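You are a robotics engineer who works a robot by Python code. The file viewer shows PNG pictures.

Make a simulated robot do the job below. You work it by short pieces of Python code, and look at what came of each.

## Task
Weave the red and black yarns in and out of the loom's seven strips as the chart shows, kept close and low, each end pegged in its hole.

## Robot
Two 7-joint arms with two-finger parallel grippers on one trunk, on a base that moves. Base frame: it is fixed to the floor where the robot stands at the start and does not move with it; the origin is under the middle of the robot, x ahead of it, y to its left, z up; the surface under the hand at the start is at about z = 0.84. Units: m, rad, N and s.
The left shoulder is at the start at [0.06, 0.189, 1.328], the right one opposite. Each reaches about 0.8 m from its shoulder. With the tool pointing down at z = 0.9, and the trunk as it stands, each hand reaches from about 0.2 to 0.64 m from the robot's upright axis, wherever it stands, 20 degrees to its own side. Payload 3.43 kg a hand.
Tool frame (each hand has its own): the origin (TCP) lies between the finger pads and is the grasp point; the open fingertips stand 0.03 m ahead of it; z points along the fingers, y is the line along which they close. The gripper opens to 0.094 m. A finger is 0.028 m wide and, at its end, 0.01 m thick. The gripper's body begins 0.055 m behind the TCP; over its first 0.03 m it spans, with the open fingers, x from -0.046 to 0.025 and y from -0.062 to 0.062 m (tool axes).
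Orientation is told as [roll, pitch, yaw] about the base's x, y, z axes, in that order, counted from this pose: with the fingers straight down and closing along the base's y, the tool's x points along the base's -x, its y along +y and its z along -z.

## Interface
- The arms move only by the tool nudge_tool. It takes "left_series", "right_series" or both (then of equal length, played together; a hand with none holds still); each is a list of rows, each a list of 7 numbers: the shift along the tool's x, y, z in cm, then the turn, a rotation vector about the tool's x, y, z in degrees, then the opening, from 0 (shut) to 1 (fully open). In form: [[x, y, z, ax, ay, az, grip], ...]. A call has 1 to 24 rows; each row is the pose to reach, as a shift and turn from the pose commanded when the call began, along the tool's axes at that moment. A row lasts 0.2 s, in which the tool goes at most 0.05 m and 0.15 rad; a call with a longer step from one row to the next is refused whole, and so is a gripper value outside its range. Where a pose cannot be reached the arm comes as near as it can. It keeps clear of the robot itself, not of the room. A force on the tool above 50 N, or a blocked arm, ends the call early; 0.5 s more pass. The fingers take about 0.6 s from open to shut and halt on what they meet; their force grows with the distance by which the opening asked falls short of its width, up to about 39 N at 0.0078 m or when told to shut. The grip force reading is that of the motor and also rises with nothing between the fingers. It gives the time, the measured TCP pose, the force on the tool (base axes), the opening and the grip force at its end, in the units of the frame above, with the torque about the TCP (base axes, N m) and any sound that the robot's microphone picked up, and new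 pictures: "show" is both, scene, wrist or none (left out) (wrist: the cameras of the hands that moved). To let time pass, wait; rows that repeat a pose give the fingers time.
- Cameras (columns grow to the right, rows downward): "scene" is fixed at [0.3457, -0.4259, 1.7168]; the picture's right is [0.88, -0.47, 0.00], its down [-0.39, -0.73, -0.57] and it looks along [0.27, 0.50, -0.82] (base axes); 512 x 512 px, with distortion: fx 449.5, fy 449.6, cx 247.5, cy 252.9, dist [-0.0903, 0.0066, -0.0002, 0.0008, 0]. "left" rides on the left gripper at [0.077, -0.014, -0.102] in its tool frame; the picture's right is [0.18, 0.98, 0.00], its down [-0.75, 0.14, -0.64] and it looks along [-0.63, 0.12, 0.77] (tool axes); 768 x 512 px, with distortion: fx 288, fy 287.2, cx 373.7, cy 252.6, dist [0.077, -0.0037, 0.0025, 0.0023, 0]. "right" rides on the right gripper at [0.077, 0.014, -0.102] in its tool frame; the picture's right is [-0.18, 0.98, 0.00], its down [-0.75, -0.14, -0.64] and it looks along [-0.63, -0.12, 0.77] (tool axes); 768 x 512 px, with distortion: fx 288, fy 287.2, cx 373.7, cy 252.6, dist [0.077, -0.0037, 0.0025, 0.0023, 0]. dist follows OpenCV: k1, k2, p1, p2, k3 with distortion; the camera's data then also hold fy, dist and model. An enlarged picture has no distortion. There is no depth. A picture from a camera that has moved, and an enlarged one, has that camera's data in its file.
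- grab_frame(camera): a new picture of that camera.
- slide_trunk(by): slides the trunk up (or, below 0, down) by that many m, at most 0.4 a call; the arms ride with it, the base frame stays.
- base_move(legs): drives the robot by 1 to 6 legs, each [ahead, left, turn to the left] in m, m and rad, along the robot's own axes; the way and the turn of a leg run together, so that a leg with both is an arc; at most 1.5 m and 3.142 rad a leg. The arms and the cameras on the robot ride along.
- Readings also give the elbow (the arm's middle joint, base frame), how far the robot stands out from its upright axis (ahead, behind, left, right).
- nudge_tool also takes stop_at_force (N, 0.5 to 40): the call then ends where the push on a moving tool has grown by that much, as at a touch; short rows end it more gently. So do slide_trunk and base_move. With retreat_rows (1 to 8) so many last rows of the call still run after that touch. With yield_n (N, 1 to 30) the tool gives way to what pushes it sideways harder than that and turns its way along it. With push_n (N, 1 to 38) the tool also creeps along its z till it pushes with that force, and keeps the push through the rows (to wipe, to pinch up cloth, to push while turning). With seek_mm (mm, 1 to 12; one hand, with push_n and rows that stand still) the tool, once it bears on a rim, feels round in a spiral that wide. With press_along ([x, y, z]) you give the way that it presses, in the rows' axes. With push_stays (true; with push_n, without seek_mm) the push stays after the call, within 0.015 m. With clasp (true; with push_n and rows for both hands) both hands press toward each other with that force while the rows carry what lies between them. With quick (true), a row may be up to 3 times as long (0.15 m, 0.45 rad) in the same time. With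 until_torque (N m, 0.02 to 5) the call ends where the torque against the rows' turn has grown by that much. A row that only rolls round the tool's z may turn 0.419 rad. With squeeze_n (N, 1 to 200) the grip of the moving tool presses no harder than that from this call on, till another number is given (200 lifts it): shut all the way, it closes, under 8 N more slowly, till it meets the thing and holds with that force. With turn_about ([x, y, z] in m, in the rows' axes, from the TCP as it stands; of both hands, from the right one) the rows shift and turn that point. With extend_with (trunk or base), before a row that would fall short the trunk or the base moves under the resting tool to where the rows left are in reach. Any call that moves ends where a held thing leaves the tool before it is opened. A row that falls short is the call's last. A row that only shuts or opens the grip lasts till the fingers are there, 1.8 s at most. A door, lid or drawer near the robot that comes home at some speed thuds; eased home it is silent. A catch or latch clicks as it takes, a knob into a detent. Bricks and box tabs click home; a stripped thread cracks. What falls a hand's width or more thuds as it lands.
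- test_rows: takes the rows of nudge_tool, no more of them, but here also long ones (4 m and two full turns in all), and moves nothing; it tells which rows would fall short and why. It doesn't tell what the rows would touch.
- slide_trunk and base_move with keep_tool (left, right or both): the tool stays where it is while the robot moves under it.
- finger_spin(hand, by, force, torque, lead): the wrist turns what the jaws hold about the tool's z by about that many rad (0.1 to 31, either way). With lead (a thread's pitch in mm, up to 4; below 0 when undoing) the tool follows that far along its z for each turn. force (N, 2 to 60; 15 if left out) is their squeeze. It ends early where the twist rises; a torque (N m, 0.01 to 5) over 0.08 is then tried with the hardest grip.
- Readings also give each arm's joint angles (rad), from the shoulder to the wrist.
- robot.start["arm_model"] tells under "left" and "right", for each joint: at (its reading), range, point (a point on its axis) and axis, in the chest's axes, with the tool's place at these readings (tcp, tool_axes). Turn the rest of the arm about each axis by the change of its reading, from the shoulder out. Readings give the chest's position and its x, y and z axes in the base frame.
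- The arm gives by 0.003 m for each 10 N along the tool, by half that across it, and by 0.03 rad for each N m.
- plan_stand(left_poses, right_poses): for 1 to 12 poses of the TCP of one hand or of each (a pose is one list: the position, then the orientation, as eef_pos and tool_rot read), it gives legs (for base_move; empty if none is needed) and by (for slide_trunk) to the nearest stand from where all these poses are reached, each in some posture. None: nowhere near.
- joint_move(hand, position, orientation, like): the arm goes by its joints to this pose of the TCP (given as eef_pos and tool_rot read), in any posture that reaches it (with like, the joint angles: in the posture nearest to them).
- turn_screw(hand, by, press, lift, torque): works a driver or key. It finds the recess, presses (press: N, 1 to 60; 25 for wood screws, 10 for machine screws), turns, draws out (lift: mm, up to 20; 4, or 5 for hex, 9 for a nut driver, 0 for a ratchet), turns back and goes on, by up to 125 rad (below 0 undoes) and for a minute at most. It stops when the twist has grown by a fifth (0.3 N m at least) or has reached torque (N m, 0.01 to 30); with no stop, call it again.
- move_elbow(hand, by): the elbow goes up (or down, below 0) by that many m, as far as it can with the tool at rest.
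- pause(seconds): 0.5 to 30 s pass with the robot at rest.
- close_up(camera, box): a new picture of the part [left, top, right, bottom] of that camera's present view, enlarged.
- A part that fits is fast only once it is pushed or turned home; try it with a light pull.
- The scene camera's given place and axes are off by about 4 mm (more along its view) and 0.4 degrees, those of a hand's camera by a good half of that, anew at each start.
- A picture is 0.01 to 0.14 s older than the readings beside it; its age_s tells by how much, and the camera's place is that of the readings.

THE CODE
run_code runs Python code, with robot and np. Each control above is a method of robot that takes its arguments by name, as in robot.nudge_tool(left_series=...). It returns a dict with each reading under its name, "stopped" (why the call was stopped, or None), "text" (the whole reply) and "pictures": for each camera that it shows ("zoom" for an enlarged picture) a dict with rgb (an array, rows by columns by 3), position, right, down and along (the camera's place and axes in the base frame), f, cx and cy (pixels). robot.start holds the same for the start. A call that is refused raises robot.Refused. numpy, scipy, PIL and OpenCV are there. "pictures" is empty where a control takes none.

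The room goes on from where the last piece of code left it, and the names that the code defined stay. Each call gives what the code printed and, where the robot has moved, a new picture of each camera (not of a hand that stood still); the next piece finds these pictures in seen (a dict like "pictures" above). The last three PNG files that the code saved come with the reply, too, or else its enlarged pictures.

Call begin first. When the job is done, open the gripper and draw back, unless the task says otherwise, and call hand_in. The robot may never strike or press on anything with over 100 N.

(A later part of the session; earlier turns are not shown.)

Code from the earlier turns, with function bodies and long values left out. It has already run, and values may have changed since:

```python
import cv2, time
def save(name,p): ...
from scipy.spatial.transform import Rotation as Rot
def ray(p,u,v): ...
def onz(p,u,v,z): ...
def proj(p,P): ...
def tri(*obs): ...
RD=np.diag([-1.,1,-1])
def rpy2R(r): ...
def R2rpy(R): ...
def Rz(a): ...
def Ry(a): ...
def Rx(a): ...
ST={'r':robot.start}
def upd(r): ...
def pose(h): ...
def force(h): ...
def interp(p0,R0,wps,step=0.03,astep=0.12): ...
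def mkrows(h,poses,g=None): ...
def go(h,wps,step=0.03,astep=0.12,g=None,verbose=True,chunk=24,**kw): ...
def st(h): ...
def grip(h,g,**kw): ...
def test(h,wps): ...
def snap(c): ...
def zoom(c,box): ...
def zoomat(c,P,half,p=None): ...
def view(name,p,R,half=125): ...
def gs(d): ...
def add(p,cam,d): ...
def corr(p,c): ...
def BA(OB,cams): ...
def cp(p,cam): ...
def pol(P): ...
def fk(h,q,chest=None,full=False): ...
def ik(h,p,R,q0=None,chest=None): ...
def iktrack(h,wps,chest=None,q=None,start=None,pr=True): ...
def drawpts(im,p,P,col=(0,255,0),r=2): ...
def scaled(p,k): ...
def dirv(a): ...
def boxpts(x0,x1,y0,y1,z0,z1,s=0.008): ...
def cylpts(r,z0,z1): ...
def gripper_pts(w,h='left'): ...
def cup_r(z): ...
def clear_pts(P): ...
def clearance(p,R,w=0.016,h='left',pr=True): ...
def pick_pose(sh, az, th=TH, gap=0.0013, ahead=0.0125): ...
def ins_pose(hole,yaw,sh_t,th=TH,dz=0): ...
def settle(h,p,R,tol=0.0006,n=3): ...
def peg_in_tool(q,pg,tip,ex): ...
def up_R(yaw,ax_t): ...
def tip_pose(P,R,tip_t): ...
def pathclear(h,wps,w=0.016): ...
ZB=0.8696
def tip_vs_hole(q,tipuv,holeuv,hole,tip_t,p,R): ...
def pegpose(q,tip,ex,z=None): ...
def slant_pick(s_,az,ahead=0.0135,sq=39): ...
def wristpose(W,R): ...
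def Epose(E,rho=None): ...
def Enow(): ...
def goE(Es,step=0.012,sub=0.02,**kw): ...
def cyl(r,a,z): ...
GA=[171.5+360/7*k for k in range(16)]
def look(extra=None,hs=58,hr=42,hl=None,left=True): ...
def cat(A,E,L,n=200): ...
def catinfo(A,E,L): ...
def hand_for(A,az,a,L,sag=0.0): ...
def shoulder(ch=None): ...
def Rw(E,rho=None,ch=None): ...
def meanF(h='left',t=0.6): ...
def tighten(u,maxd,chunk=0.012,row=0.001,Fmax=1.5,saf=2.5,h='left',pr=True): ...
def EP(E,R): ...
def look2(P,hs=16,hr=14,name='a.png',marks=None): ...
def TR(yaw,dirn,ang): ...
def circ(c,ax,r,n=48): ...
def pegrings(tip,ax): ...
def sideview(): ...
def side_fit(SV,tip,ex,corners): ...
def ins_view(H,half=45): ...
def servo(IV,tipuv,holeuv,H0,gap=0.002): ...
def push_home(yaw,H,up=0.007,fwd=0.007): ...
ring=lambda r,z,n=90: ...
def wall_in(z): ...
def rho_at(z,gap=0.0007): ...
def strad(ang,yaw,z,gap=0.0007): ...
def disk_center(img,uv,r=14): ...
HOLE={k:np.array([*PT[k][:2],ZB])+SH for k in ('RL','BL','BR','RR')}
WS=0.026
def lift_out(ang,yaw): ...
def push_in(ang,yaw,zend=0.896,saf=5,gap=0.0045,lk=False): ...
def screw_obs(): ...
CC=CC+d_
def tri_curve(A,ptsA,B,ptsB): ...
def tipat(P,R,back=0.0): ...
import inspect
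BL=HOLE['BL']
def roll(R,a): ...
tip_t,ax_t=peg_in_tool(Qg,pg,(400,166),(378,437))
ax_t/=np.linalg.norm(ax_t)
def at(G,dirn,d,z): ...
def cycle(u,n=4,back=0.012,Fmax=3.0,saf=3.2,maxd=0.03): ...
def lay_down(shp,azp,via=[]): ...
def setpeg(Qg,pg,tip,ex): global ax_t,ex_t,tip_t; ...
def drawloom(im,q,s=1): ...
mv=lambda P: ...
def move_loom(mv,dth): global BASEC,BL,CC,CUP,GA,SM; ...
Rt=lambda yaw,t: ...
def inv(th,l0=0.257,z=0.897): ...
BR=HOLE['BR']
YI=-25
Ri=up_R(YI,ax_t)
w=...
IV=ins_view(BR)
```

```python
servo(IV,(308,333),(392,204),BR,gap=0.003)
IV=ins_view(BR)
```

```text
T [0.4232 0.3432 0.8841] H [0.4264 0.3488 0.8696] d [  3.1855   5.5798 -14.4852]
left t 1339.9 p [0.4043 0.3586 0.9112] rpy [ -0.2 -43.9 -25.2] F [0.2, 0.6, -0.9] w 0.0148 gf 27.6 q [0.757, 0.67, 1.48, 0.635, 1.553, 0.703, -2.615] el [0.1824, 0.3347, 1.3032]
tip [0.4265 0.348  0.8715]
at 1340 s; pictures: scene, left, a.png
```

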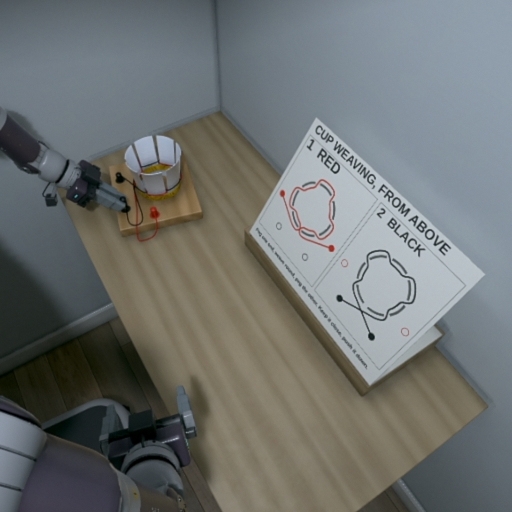

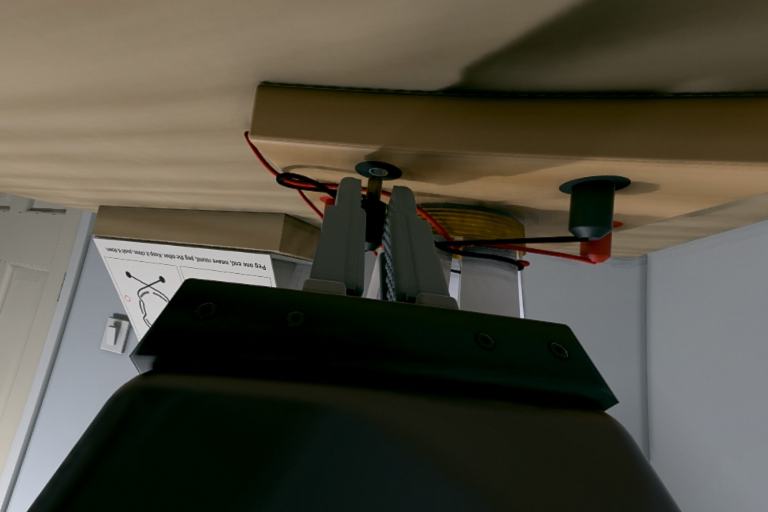

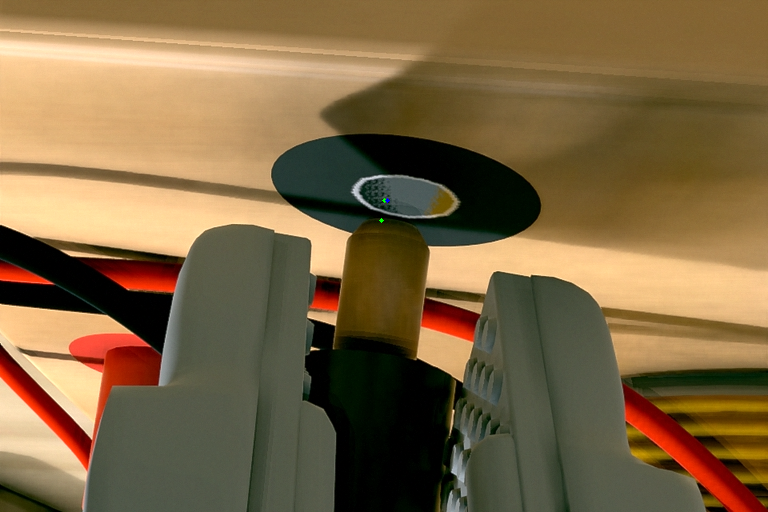

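```python
servo(IV,(389,226),(405,196),BR,gap=0.0015)
IV=ins_view(BR); im1=cv2.imread('a.png')[:,:,::-1].copy() if __import__('os').path.exists('a.png') else None
p,R=pose('left')
r=go('left',[(p+[0,0,-0.013],R)],step=0.001,stop_at_force=7)
p,R=pose('left'); print('corner z',(p+R@np.array([0.014,0,0.03]))[2],meanF())
if im1 is not None: save('b.png',im1)
IV=ins_view(BR)
```

```text
T [0.4269 0.3487 0.872 ] H [0.4266 0.35   0.8691] d [-0.2826  1.2865 -2.8968]
left t 1340.4 p [0.4046 0.3617 0.9106] rpy [ -0.2 -43.9 -25.2] F [-0.5, 0.4, -0.8] w 0.0148 gf 27.8 q [0.759, 0.679, 1.473, 0.632, 1.546, 0.703, -2.611] el [0.1805, 0.3342, 1.3]
tip [0.4268 0.3511 0.8709]
STOP stopped in row 13 (left hand): the force on the tool changed by as much as was asked; the commanded pose now lies on the row's line, as far along as the tool got err 0.005
left t 1343.4 p [0.4041 0.3597 0.9022] rpy [ -0.1 -44.2 -25.2] F [1.8, 1.1, 0.6] w 0.0148 gf 27.3 q [0.761, 0.723, 1.473, 0.597, 1.566, 0.707, -2.632] el [0.1823, 0.335, 1.2938]
corner z 0.8709385264861724 [ 1.1 -0.5  1.2]
tip [0.4265 0.3491 0.8627]
at 1344 s; pictures: scene, left, b.png, a.png
```

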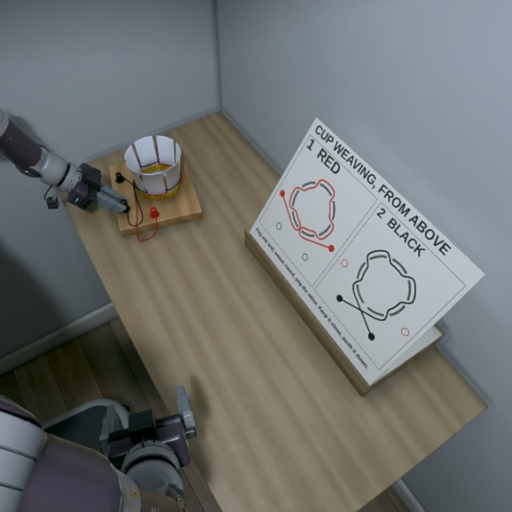

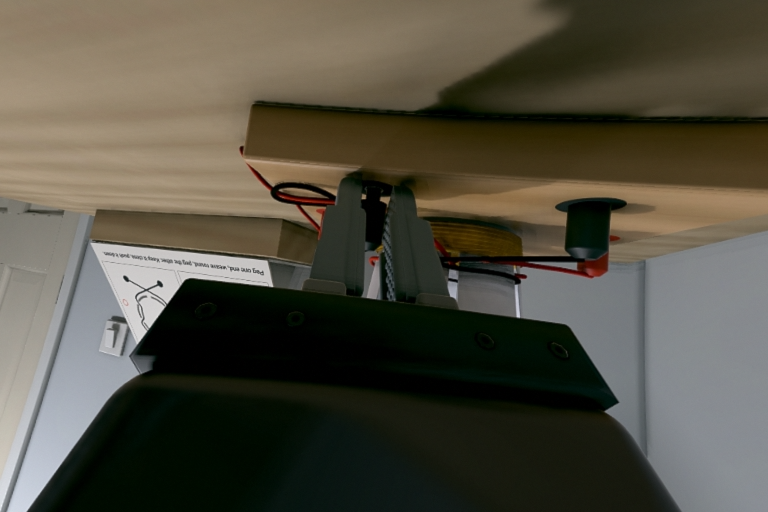

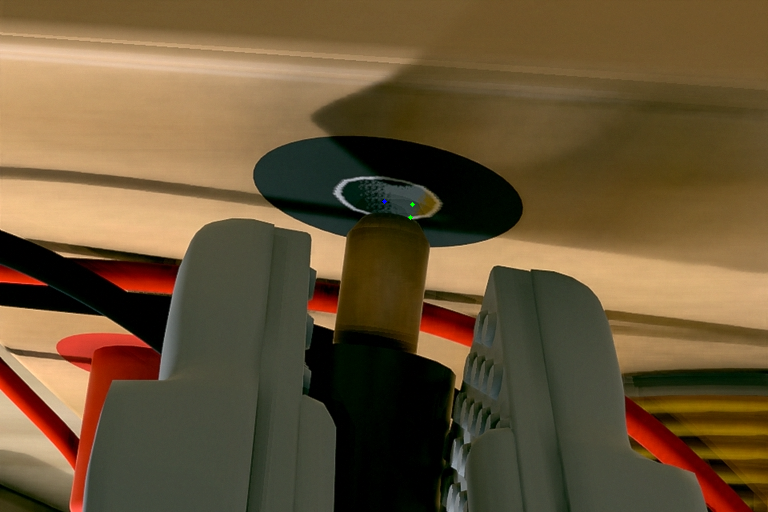

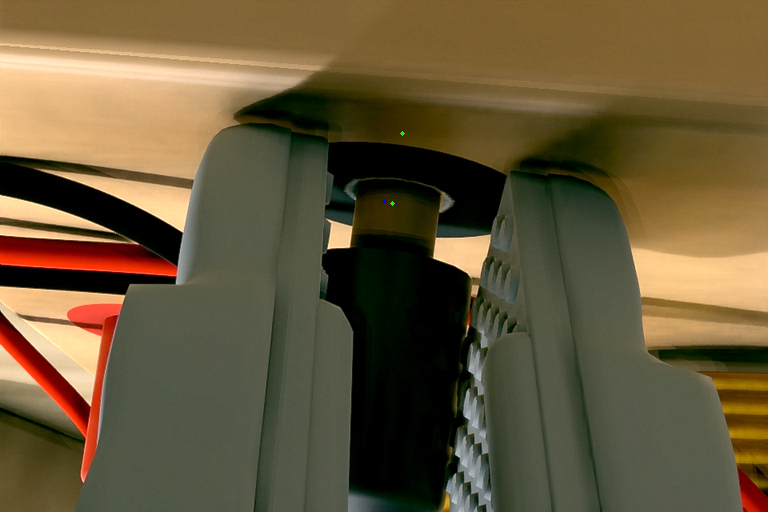

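```python
push_home(YI,BR,up=0.0115,fwd=0.007)
z=zoomat('left',[BR[0],BR[1],ZB+0.010],45); save('a.png',np.clip((z['rgb']/255.)**0.5*255,0,255).astype(np.uint8))
z=zoomat('right',[BR[0],BR[1],ZB+0.015],22); save('b.png',np.clip((z['rgb'][::-1,::-1]/255.)**0.7*255,0,255).astype(np.uint8))
```

```text
left t 1344.6 p [0.4024 0.3596 0.9026] rpy [ -0.1 -44.2 -25.2] F [0.3, -0.6, -0.2] w 0.0218 gf 0.0 q [0.761, 0.721, 1.473, 0.599, 1.566, 0.707, -2.632] el [0.1851, 0.3342, 1.2905]
left t 1346.0 p [0.4092 0.3581 0.9128] rpy [ -0.1 -44.1 -25.2] F [-0.8, 0.7, 0.0] w 0.0218 gf 0.1 q [0.744, 0.672, 1.478, 0.627, 1.56, 0.7, -2.604] el [0.1841, 0.33, 1.3033]
left t 1346.8 p [0.4092 0.3579 0.913 ] rpy [ -0.2 -43.8 -25.6] F [-1.0, 0.6, -0.1] w 0.0146 gf 27.2 q [0.742, 0.674, 1.47, 0.63, 1.545, 0.698, -2.595] el [0.1856, 0.3304, 1.3005]
left t 1348.7 p [0.4101 0.3579 0.9093] rpy [ -0.2 -44.2 -25.6] F [-2.3, -0.8, 5.4] w 0.0146 gf 26.3 q [0.745, 0.702, 1.461, 0.613, 1.548, 0.703, -2.601] el [0.1838, 0.3359, 1.2985]
corner z 0.8780277323423139 [-2.6 -0.4  5.4]
left t 1350.2 p [0.4091 0.3575 0.9075] rpy [ -0.2 -44.2 -25.6] F [-3.4, -0.6, 5.1] w 0.0146 gf 26.9 q [0.745, 0.716, 1.456, 0.606, 1.546, 0.705, -2.601] el [0.1868, 0.3334, 1.2945]
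corner z 0.8762278076496455 [-3.2 -0.5  5.1]
left t 1351.8 p [0.4111 0.3579 0.9053] rpy [ -0.1 -44.2 -25.7] F [-3.3, -0.3, 7.9] w 0.0146 gf 26.8 q [0.745, 0.721, 1.457, 0.6, 1.552, 0.705, -2.606] el [0.1887, 0.3333, 1.2938]
corner z 0.8740276462766846 [-2.4 -1.   7.4]
left t 1353.2 p [0.4109 0.3578 0.9052] rpy [ -0.1 -44.4 -25.6] F [-2.2, 0.2, 9.2] w 0.0146 gf 26.9 q [0.747, 0.721, 1.461, 0.597, 1.557, 0.707, -2.611] el [0.183, 0.3355, 1.2953]
corner z 0.8739713546397843 [-2.7  0.8  9.7]
left t 1354.6 p [0.411  0.3578 0.9052] rpy [ -0.1 -44.3 -25.7] F [-1.2, -0.5, 4.0] w 0.0146 gf 26.5 q [0.745, 0.714, 1.464, 0.6, 1.555, 0.705, -2.609] el [0.1864, 0.334, 1.2954]
left t 1355.6 p [0.4094 0.3592 0.9062] rpy [ -0.3 -44.2 -25.6] F [0.3, -0.8, -0.3] w 0.0263 gf 0.1 q [0.749, 0.716, 1.459, 0.602, 1.546, 0.707, -2.604] el [0.1864, 0.334, 1.2954]
at 1356 s; pictures: scene, left, a.png, b.png
```

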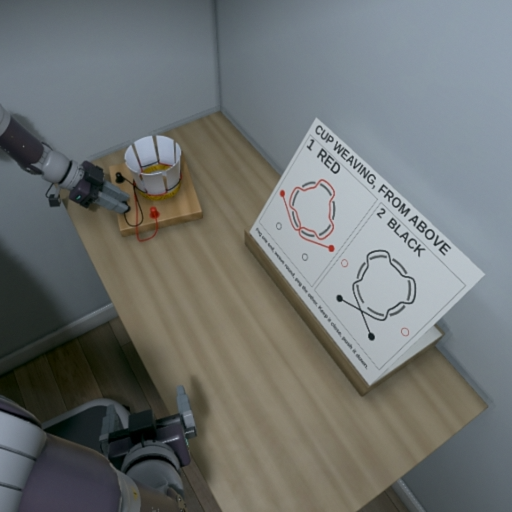

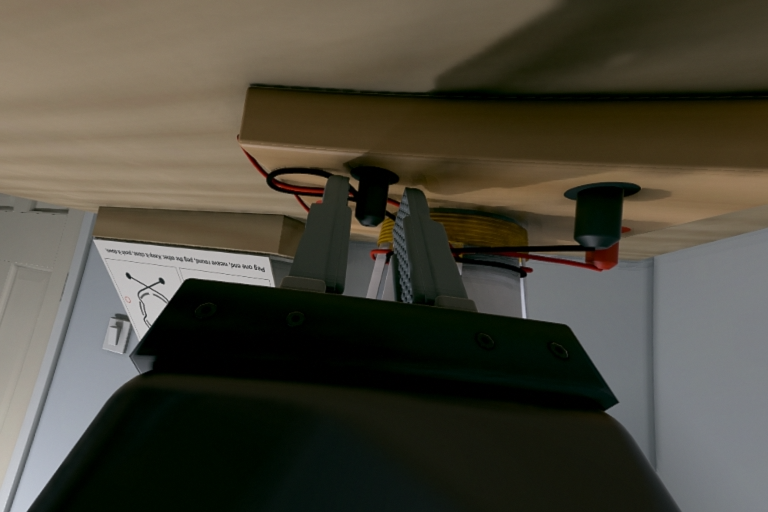

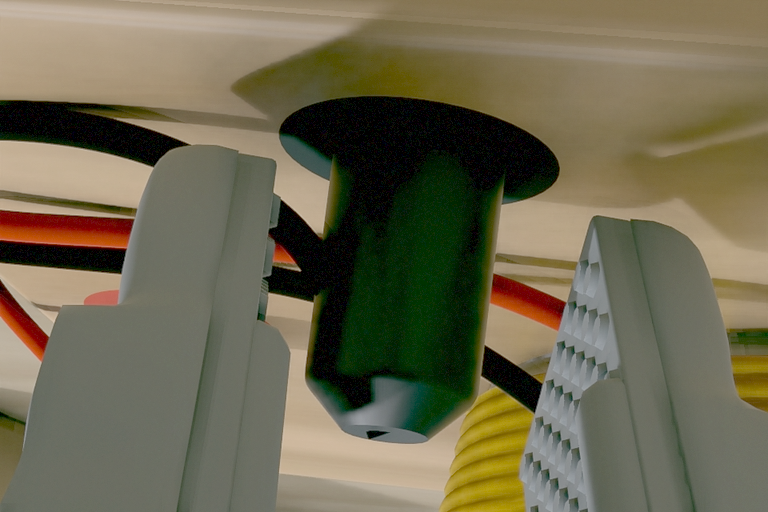

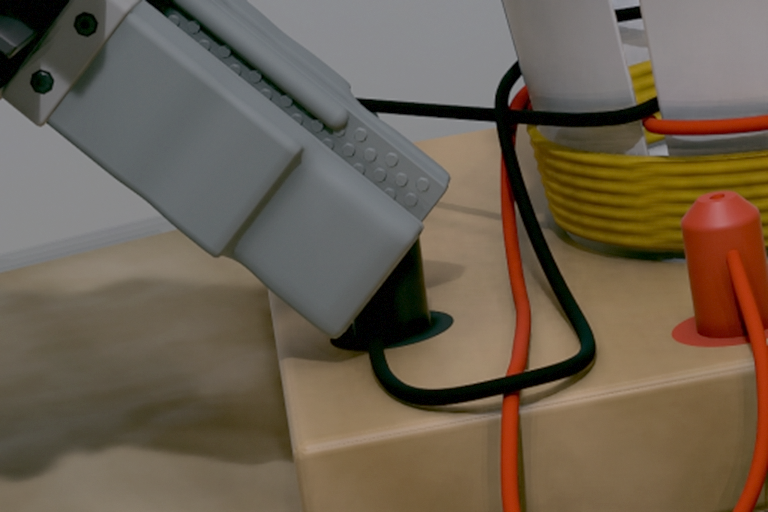

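```python
p,R=pose('left')
go('left',[(p+[0,0,0.003]-R[:,2]*0.01,R),(p+[0,0,0.003]-R[:,2]*0.03,R),(p+[0,0,0.0]-R[:,2]*0.035-dirv(YI)*0.02,R)],step=0.006,g=0.6)
G_=lambda z,g=0.55: np.clip((z['rgb']/255.)**g*255,0,255).astype(np.uint8)
a=G_(zoomat('left',[BR[0],BR[1],ZB+0.012],43))[::-1,::-1]; b=G_(zoomat('left',[BL[0],BL[1],ZB+0.012],43))[::-1,::-1]
save('a.png',np.hstack([a,b]))
save('b.png',G_(zoomat('right',[0.455,0.34,ZB+0.015],30),0.7)[::-1,::-1])
```

```text
left t 1358.3 p [0.3707 0.377  0.9294] rpy [  0.1 -44.  -25.5] F [0.0, 0.5, -0.5] w 0.0566 gf 0.0 q [0.869, 0.579, 1.496, 0.742, 1.489, 0.74, -2.67] el [0.1619, 0.3474, 1.3235]
at 1358 s; pictures: scene, left, a.png, b.png
```

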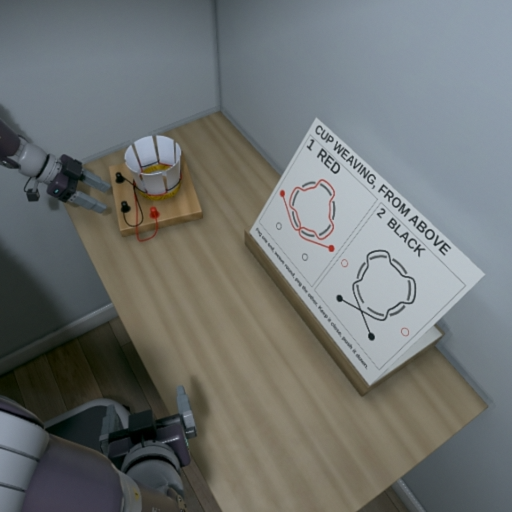

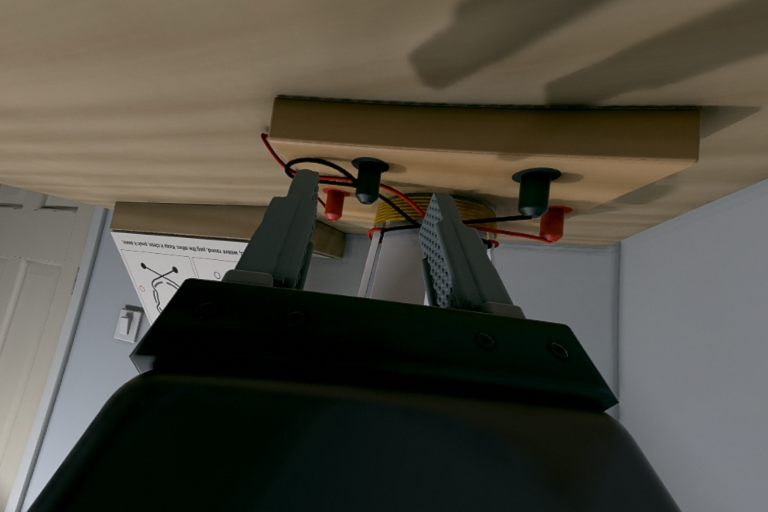

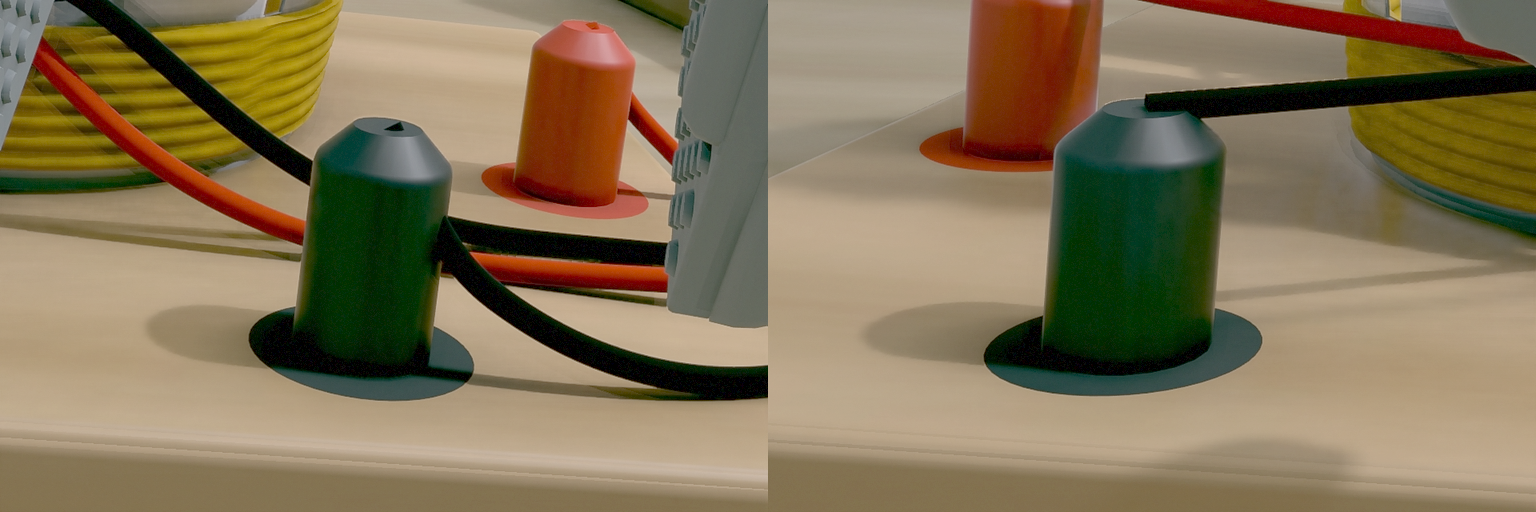

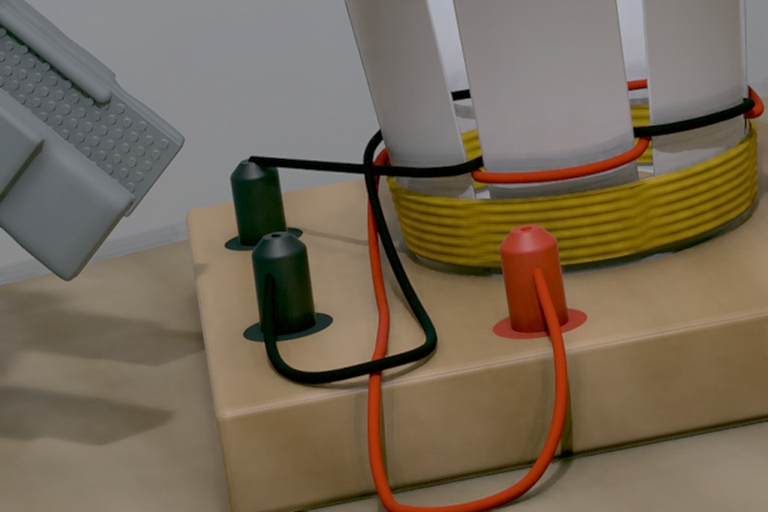

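```python
p,R=pose('left')
w=[(p+[-0.01,0,0.10],R),(np.array([0.40,0.38,1.10]),TR(-10,0,15))]
iktrack('left',w)
go('left',w,step=0.025,g=1.0)
# camera straight over the cup
def campose(Cpos,target,yaw):
    # tool pose that puts the left camera at Cpos with the target about 28 deg above the picture's centre
    R=Rz(yaw)@RD; v_t=np.array([-0.22,0.05,0.97]); v_t/=np.linalg.norm(v_t)
    v=np.array(target)-Cpos; v/=np.linalg.norm(v); a=R@v_t; ax=np.cross(a,v); s=np.linalg.norm(ax)
    if s>1e-6: R=Rot.from_rotvec(ax/s*np.arctan2(s,a@v)).as_matrix()@R
    return np.array(Cpos)-R@np.array([0.077,-0.014,-0.102]),R
TOP=campose(np.array([CC[0],CC[1],1.20]),[CC[0],CC[1],0.9],175); print(TOP[0])
TOP2=campose(np.array([CC[0],CC[1],1.20]),[CC[0],CC[1],0.9],-100); print(TOP2[0])
iktrack('left',[TOP2]); pathclear('left',[TOP2],0.094)
```

```text
[0.361 0.377 1.029] q [ 0.89  0.16  1.48  1.08  1.36  0.76 -2.52] err 0.0000 0.000 wrist [0.232 0.438 1.177]
[0.4  0.38 1.1 ] q [ 0.55  0.2   0.89  1.43  0.33  0.42 -1.01] err 0.0000 0.000 wrist [0.347 0.38  1.298]
left t 1360.8 p [0.3986 0.3784 1.0986] rpy [  2.6 -15.  -10. ] F [0.3, 0.2, -0.6] w 0.0936 gf 0.1 q [0.546, 0.358, 0.597, 1.672, 0.457, 0.316, -1.131] el [0.201, 0.2949, 1.514]
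[0.477  0.3781 1.0829]
[0.5292 0.3287 1.0829]
[0.529 0.329 1.083] q [ 0.19  0.9   0.28  1.09 -0.3   0.86 -1.74] err 0.0000 0.000 wrist [0.531 0.282 1.283]
{'cup': 72, 'wall': 166, 'back': 226, 'base': 178, 'table': 208}
at 1361 s; pictures: scene, left
```

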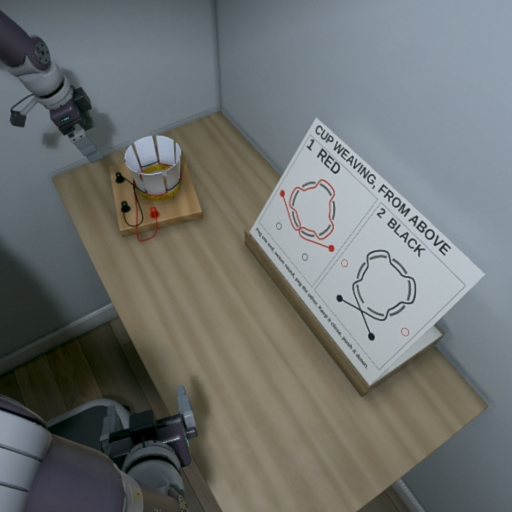

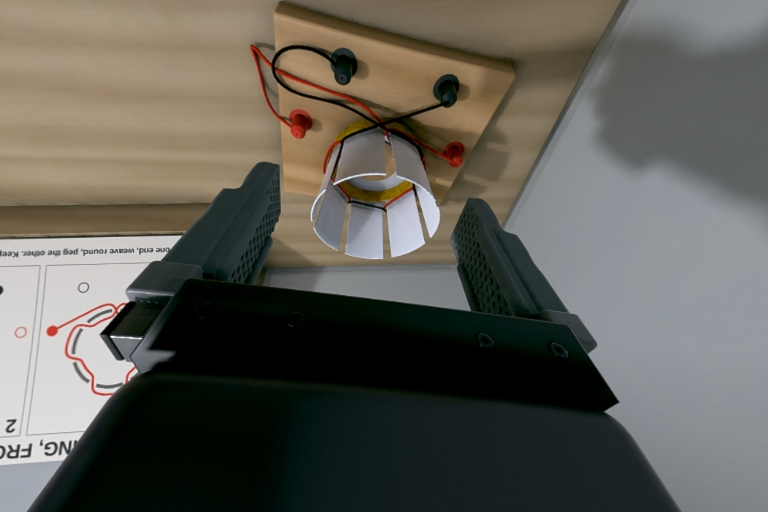

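```python
F1=cp(zoomat('left',[0.48,0.385,0.895],95),'left')
go('left',[TOP2],step=0.025)
F2=cp(zoomat('left',[CC[0]-0.01,CC[1],0.895],115),'left')
save('a.png',G_(F1,0.8)[::-1,::-1]); save('b.png',G_(F2,0.8))
save('c.png',zoom('scene',[250,130,470,350])['rgb'])
```

```text
left t 1364.6 p [0.5287 0.3288 1.0826] rpy [  -2.8   12.8 -100.6] F [-0.3, 0.5, -0.4] w 0.0936 gf 0.0 q [0.192, 0.89, 0.281, 1.112, -0.304, 0.845, -1.737] el [0.3013, 0.2431, 1.4314]
at 1365 s; pictures: scene, left, a.png, b.png, c.png
```

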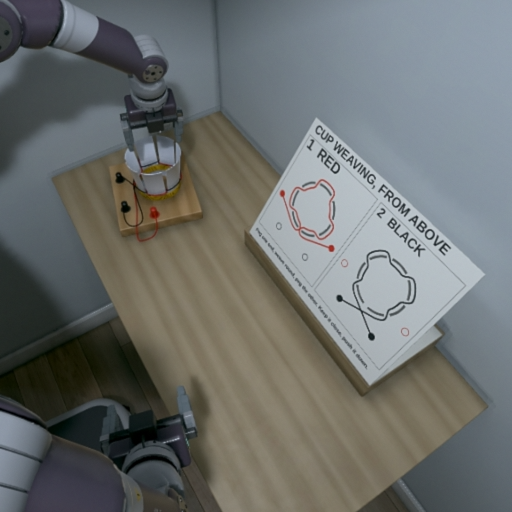

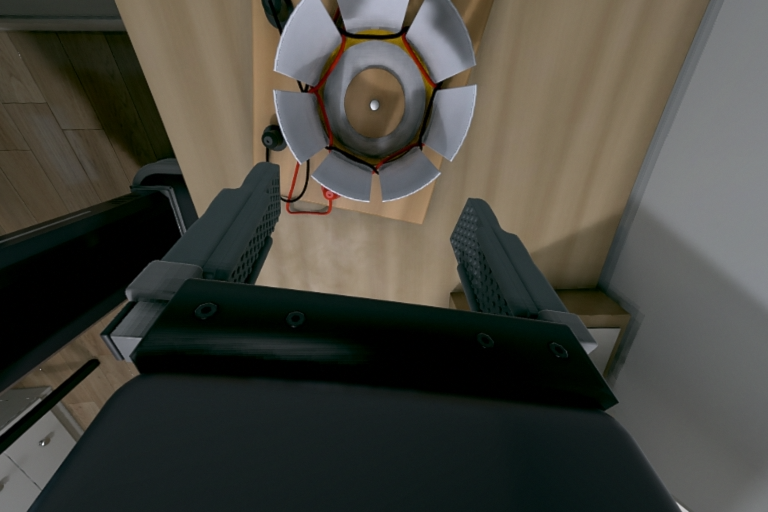

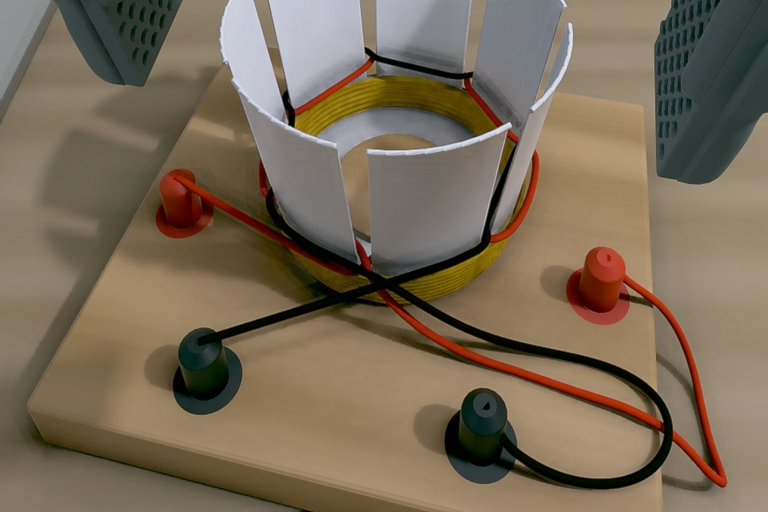

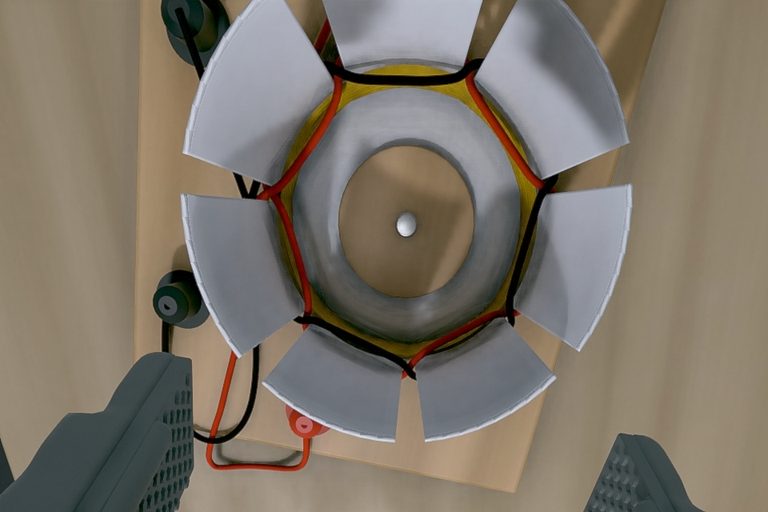

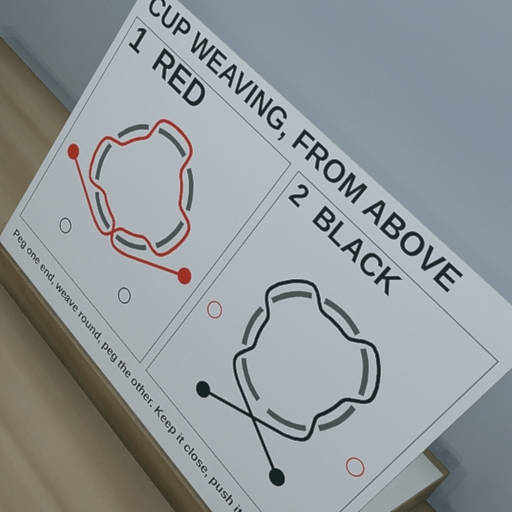

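```python
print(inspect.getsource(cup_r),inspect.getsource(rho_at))
def gapview(cam,k,half=None,pic=None,mm=22):
    P=cyl(cup_r(0.902),GA[k],0.902); f=pic or snap(cam); d=np.linalg.norm(f['position']-P)
    h=max(f['f']*mm*1e-3/d,8)
    z=cp(zoomat(cam,P,h,f),cam); im=np.ascontiguousarray(G_(z,0.7))
    for zz in (0.890,0.895,0.900,0.905,0.910,0.915):
        u,v=proj(z,cyl(cup_r(zz),GA[k],zz))[0]; cv2.circle(im,(int(round(u)),int(round(v))),3,(0,255,0) if zz!=0.900 else (0,255,255),-1)
    H,W=im.shape[:2]; u,v=proj(z,P)[0]; u=int(np.clip(u,256,W-256)); im=im[:,u-256:u+256]
    # turn upright
    a=proj(z,cyl(cup_r(0.92),GA[k],0.92))[0]-proj(z,P)[0]; ang=np.degrees(np.arctan2(a[0],-a[1]))
    im=cv2.warpAffine(np.ascontiguousarray(im),cv2.getRotationMatrix2D((256,256),ang,1),(512,512))
    cv2.putText(im,'G%d %s'%(k,cam),(8,28),0,0.9,(255,255,0),2); return im
V=[(np.array([0.42,0.38,1.08]),TR(-10,0,22))]
iktrack('left',V); go('left',V,step=0.025)
f=snap('left')
save('a.png',np.hstack([gapview('left',k,pic=f) for k in (3,4,5)]))
save('b.png',np.hstack([gapview('right',k) for k in (1,2)]+[gapview('left',0,pic=f)]))
save('c.png',np.hstack([gapview('scene',k) for k in (5,6,2)]))
```

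```text
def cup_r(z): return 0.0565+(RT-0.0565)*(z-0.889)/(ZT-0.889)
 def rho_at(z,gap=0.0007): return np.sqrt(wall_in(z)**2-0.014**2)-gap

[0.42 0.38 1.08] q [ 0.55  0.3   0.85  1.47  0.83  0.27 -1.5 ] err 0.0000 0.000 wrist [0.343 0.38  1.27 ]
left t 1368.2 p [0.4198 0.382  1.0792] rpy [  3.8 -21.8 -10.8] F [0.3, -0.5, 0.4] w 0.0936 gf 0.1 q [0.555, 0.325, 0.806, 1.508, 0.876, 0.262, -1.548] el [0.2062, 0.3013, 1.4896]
at 1368 s; pictures: scene, left, a.png, b.png, c.png
```

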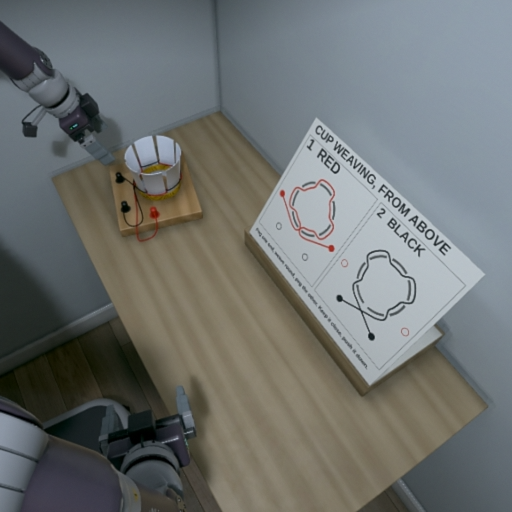

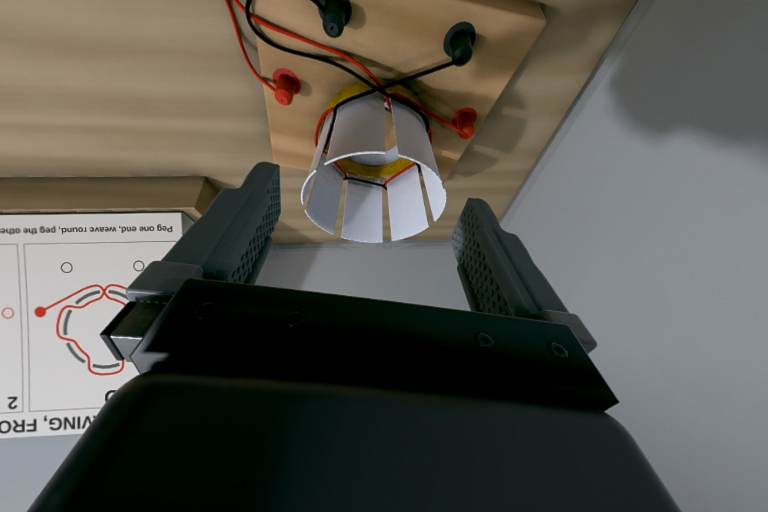

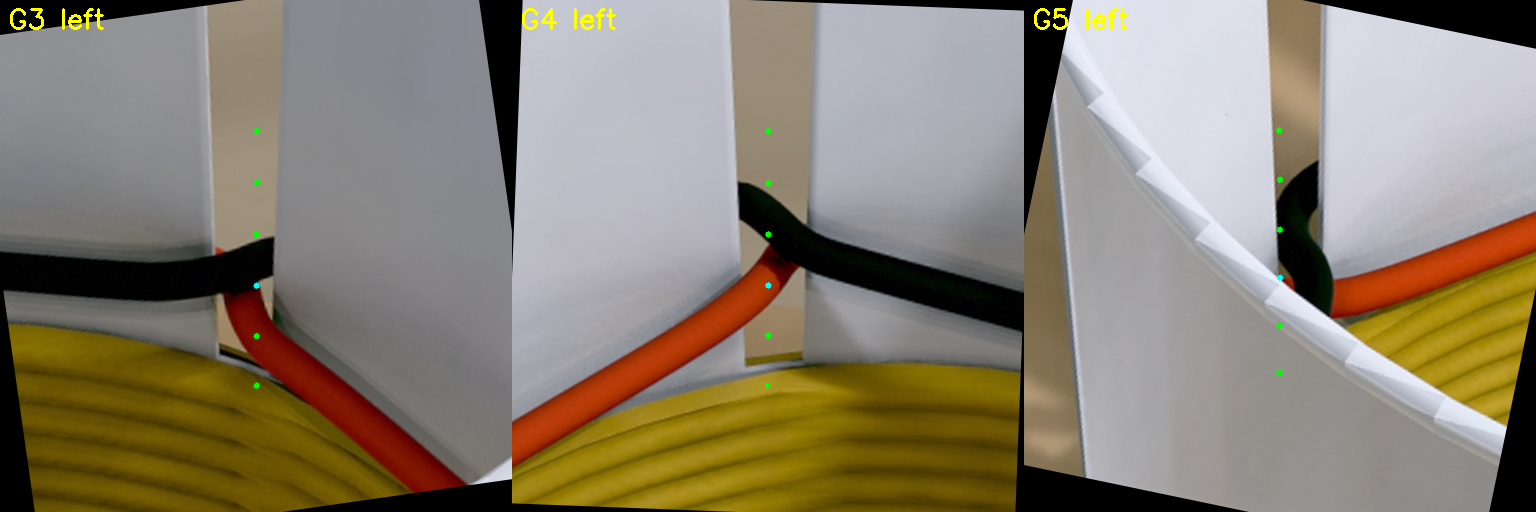

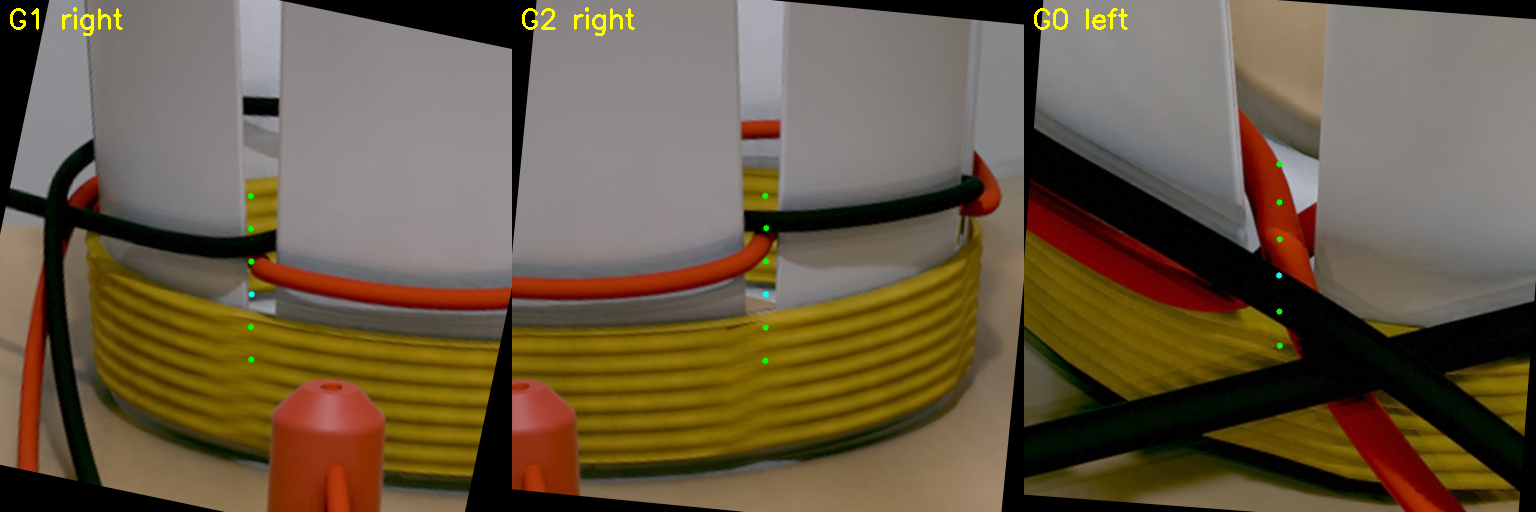

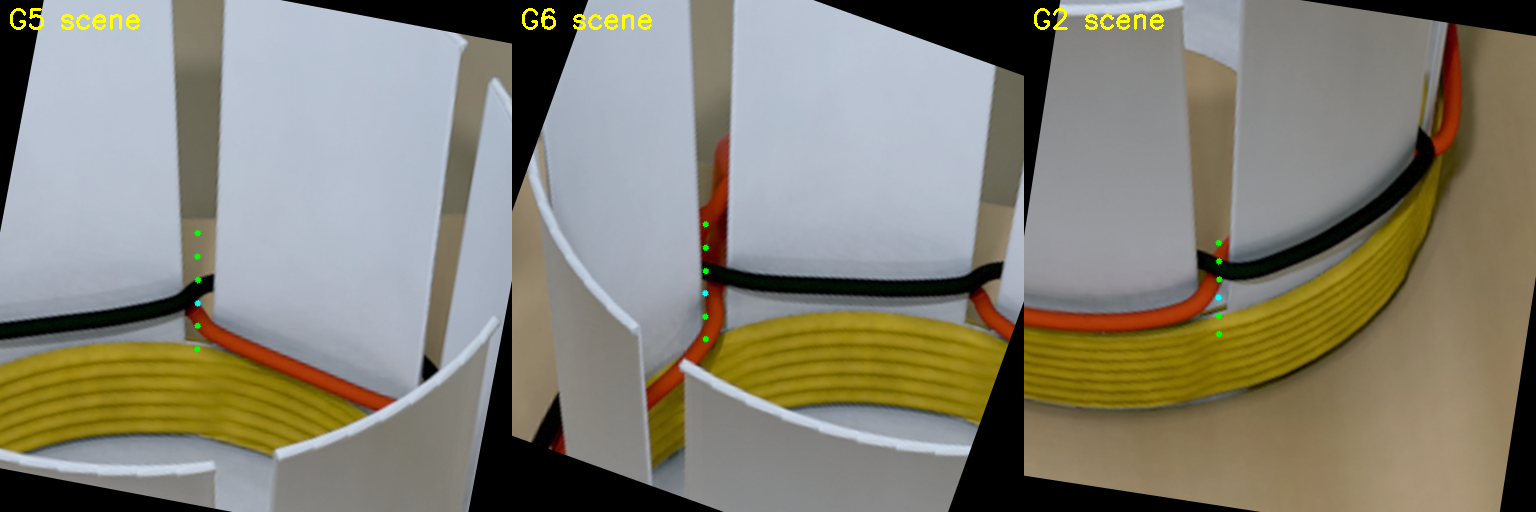

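```python
r=upd(robot.base_move(legs=[[0.03,0,0]])); print(r['robot x, y, heading'])
ang=GA[2]; yaw=ang-270
w=[(np.array([0.50,0.33,1.08]),TR(yaw,0,0)),strad(ang,yaw,1.02,0.0045)]
iktrack('left',w+[strad(ang,yaw,0.896,0.0045)]); pathclear('left',w,0.094)
go('left',w,step=0.025,g=WS/0.094)
b0=gapview('right',2)
push_in(ang,yaw,zend=0.8965,gap=0.004)
save('a.png',np.hstack([b0,gapview('right',2),gapview('scene',2)]))
```

```text
[-0.0028, -0.001, -0.006]
[0.5  0.33 1.08] q [ 0.32  0.65  0.5   1.25  0.    0.74 -0.28] err 0.0000 0.000 wrist [0.5   0.33  1.285]
[0.533 0.315 1.05 ] q [ 0.27  0.82  0.45  1.1   0.    0.77 -0.23] err 0.0000 0.000 wrist [0.533 0.315 1.255]
[0.532 0.32  0.926] q [ 0.28  1.16  0.44  0.91  0.    0.64 -0.24] err 0.0000 0.000 wrist [0.532 0.32  1.131]
{'cup': 60, 'wall': 177, 'back': 239, 'base': 150, 'table': 180}
left t 1371.6 p [0.5297 0.3172 1.0514] rpy [-0.1 -0.3  2.4] F [-0.6, 0.0, 0.2] w 0.0258 gf 0.3 q [0.274, 0.937, 0.157, 1.342, 0.005, 0.698, -0.234] el [0.3338, 0.2628, 1.4402]
272 tip z 0.8983 rho 0.0484 F rad 0.2 z 3.0
at 1385 s; pictures: scene, right, left, a.png
```

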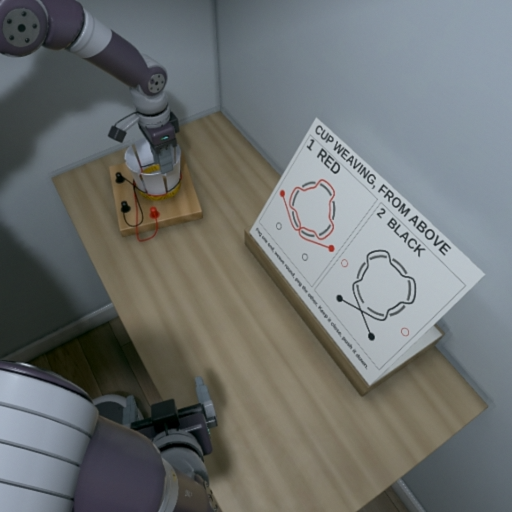

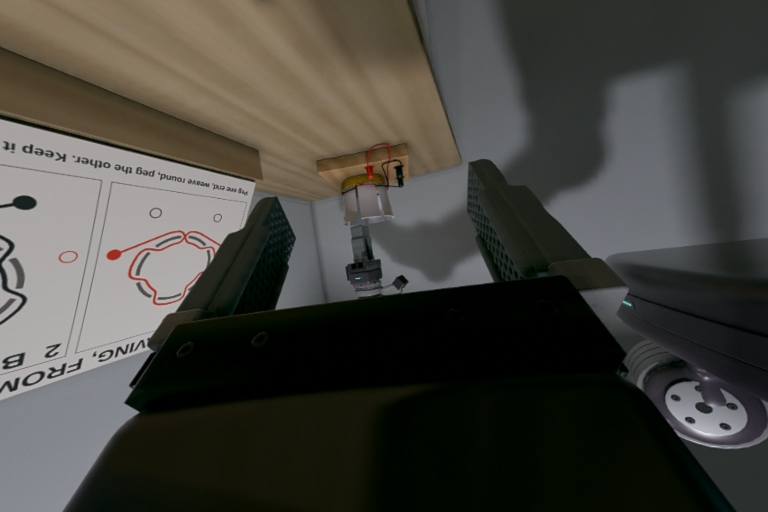

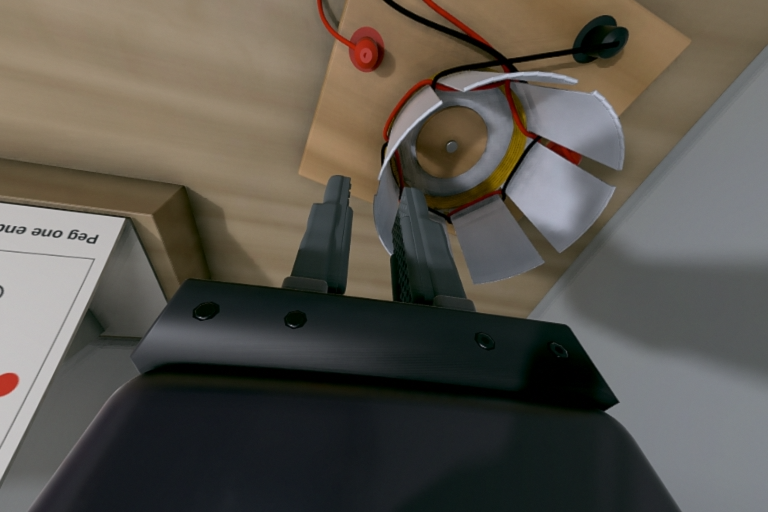

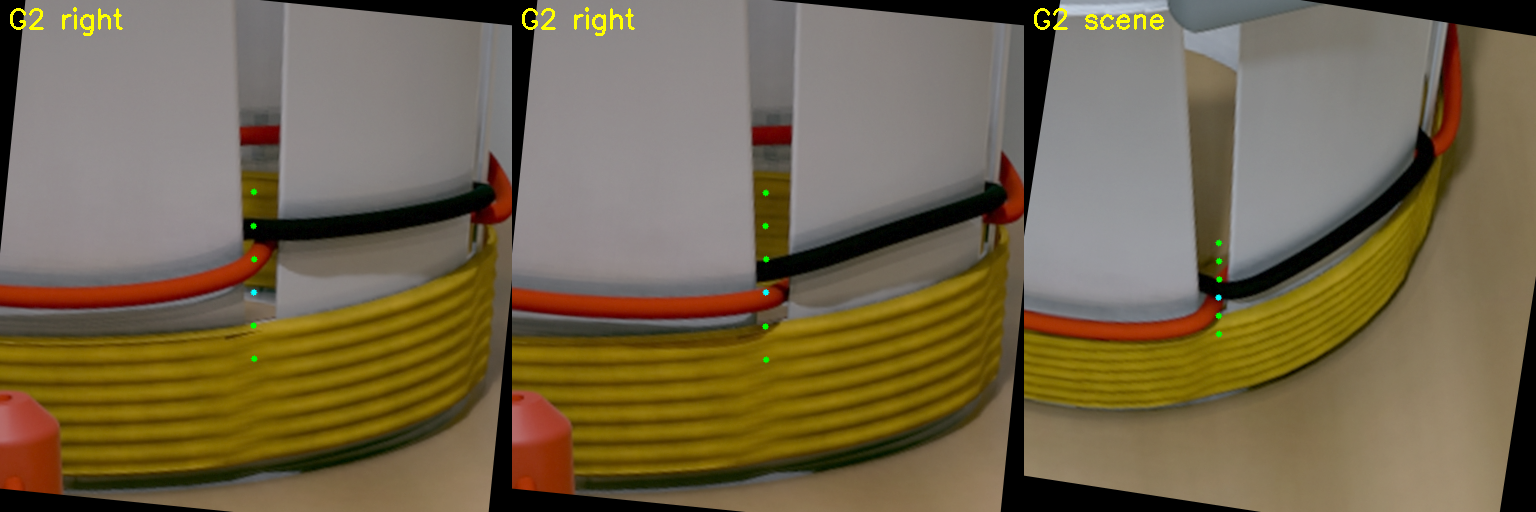

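```python
p,R=pose('left'); go('left',[(p+[-0.03,0,0.04],R)],step=0.02,verbose=False)
r=upd(robot.base_move(legs=[[0.075,0,0]])); print(r['robot x, y, heading'])
def pack(k,yaw,zend=0.8965,gap=0.004):
    ang=GA[k]; p,R=pose('left')
    w=[(np.r_[p[:2],max(p[2],1.045)],R),strad(ang,yaw,1.015,gap)]
    r=go('left',w,step=0.02,verbose=False)
    if r.get('fail'): return False
    push_in(ang,yaw,zend=zend,gap=gap); print('q',ST['r']['left_joint angles']); return True
for k,yaw in ((3,GA[3]-270),(4,GA[4]-270),(5,GA[5]-450)):
    if not pack(k,yaw): break
look(left=False);
```

```text
[0.0709, -0.0009, -0.004]
324 tip z 0.8972 rho 0.0496 F rad 0.7 z 1.2
q [0.335, 0.925, 0.244, 1.339, -0.005, 0.632, 0.613]
15 tip z 0.8962 rho 0.0485 F rad 1.0 z 0.3
q [0.435, 1.016, 0.206, 1.176, -0.003, 0.738, 1.412]
66 tip z 0.8974 rho 0.0515 F rad -0.2 z -0.1
q [0.548, 0.963, 0.267, 1.206, -0.003, 0.709, -0.942]
at 1438 s; pictures: scene, right, left, a.png
```

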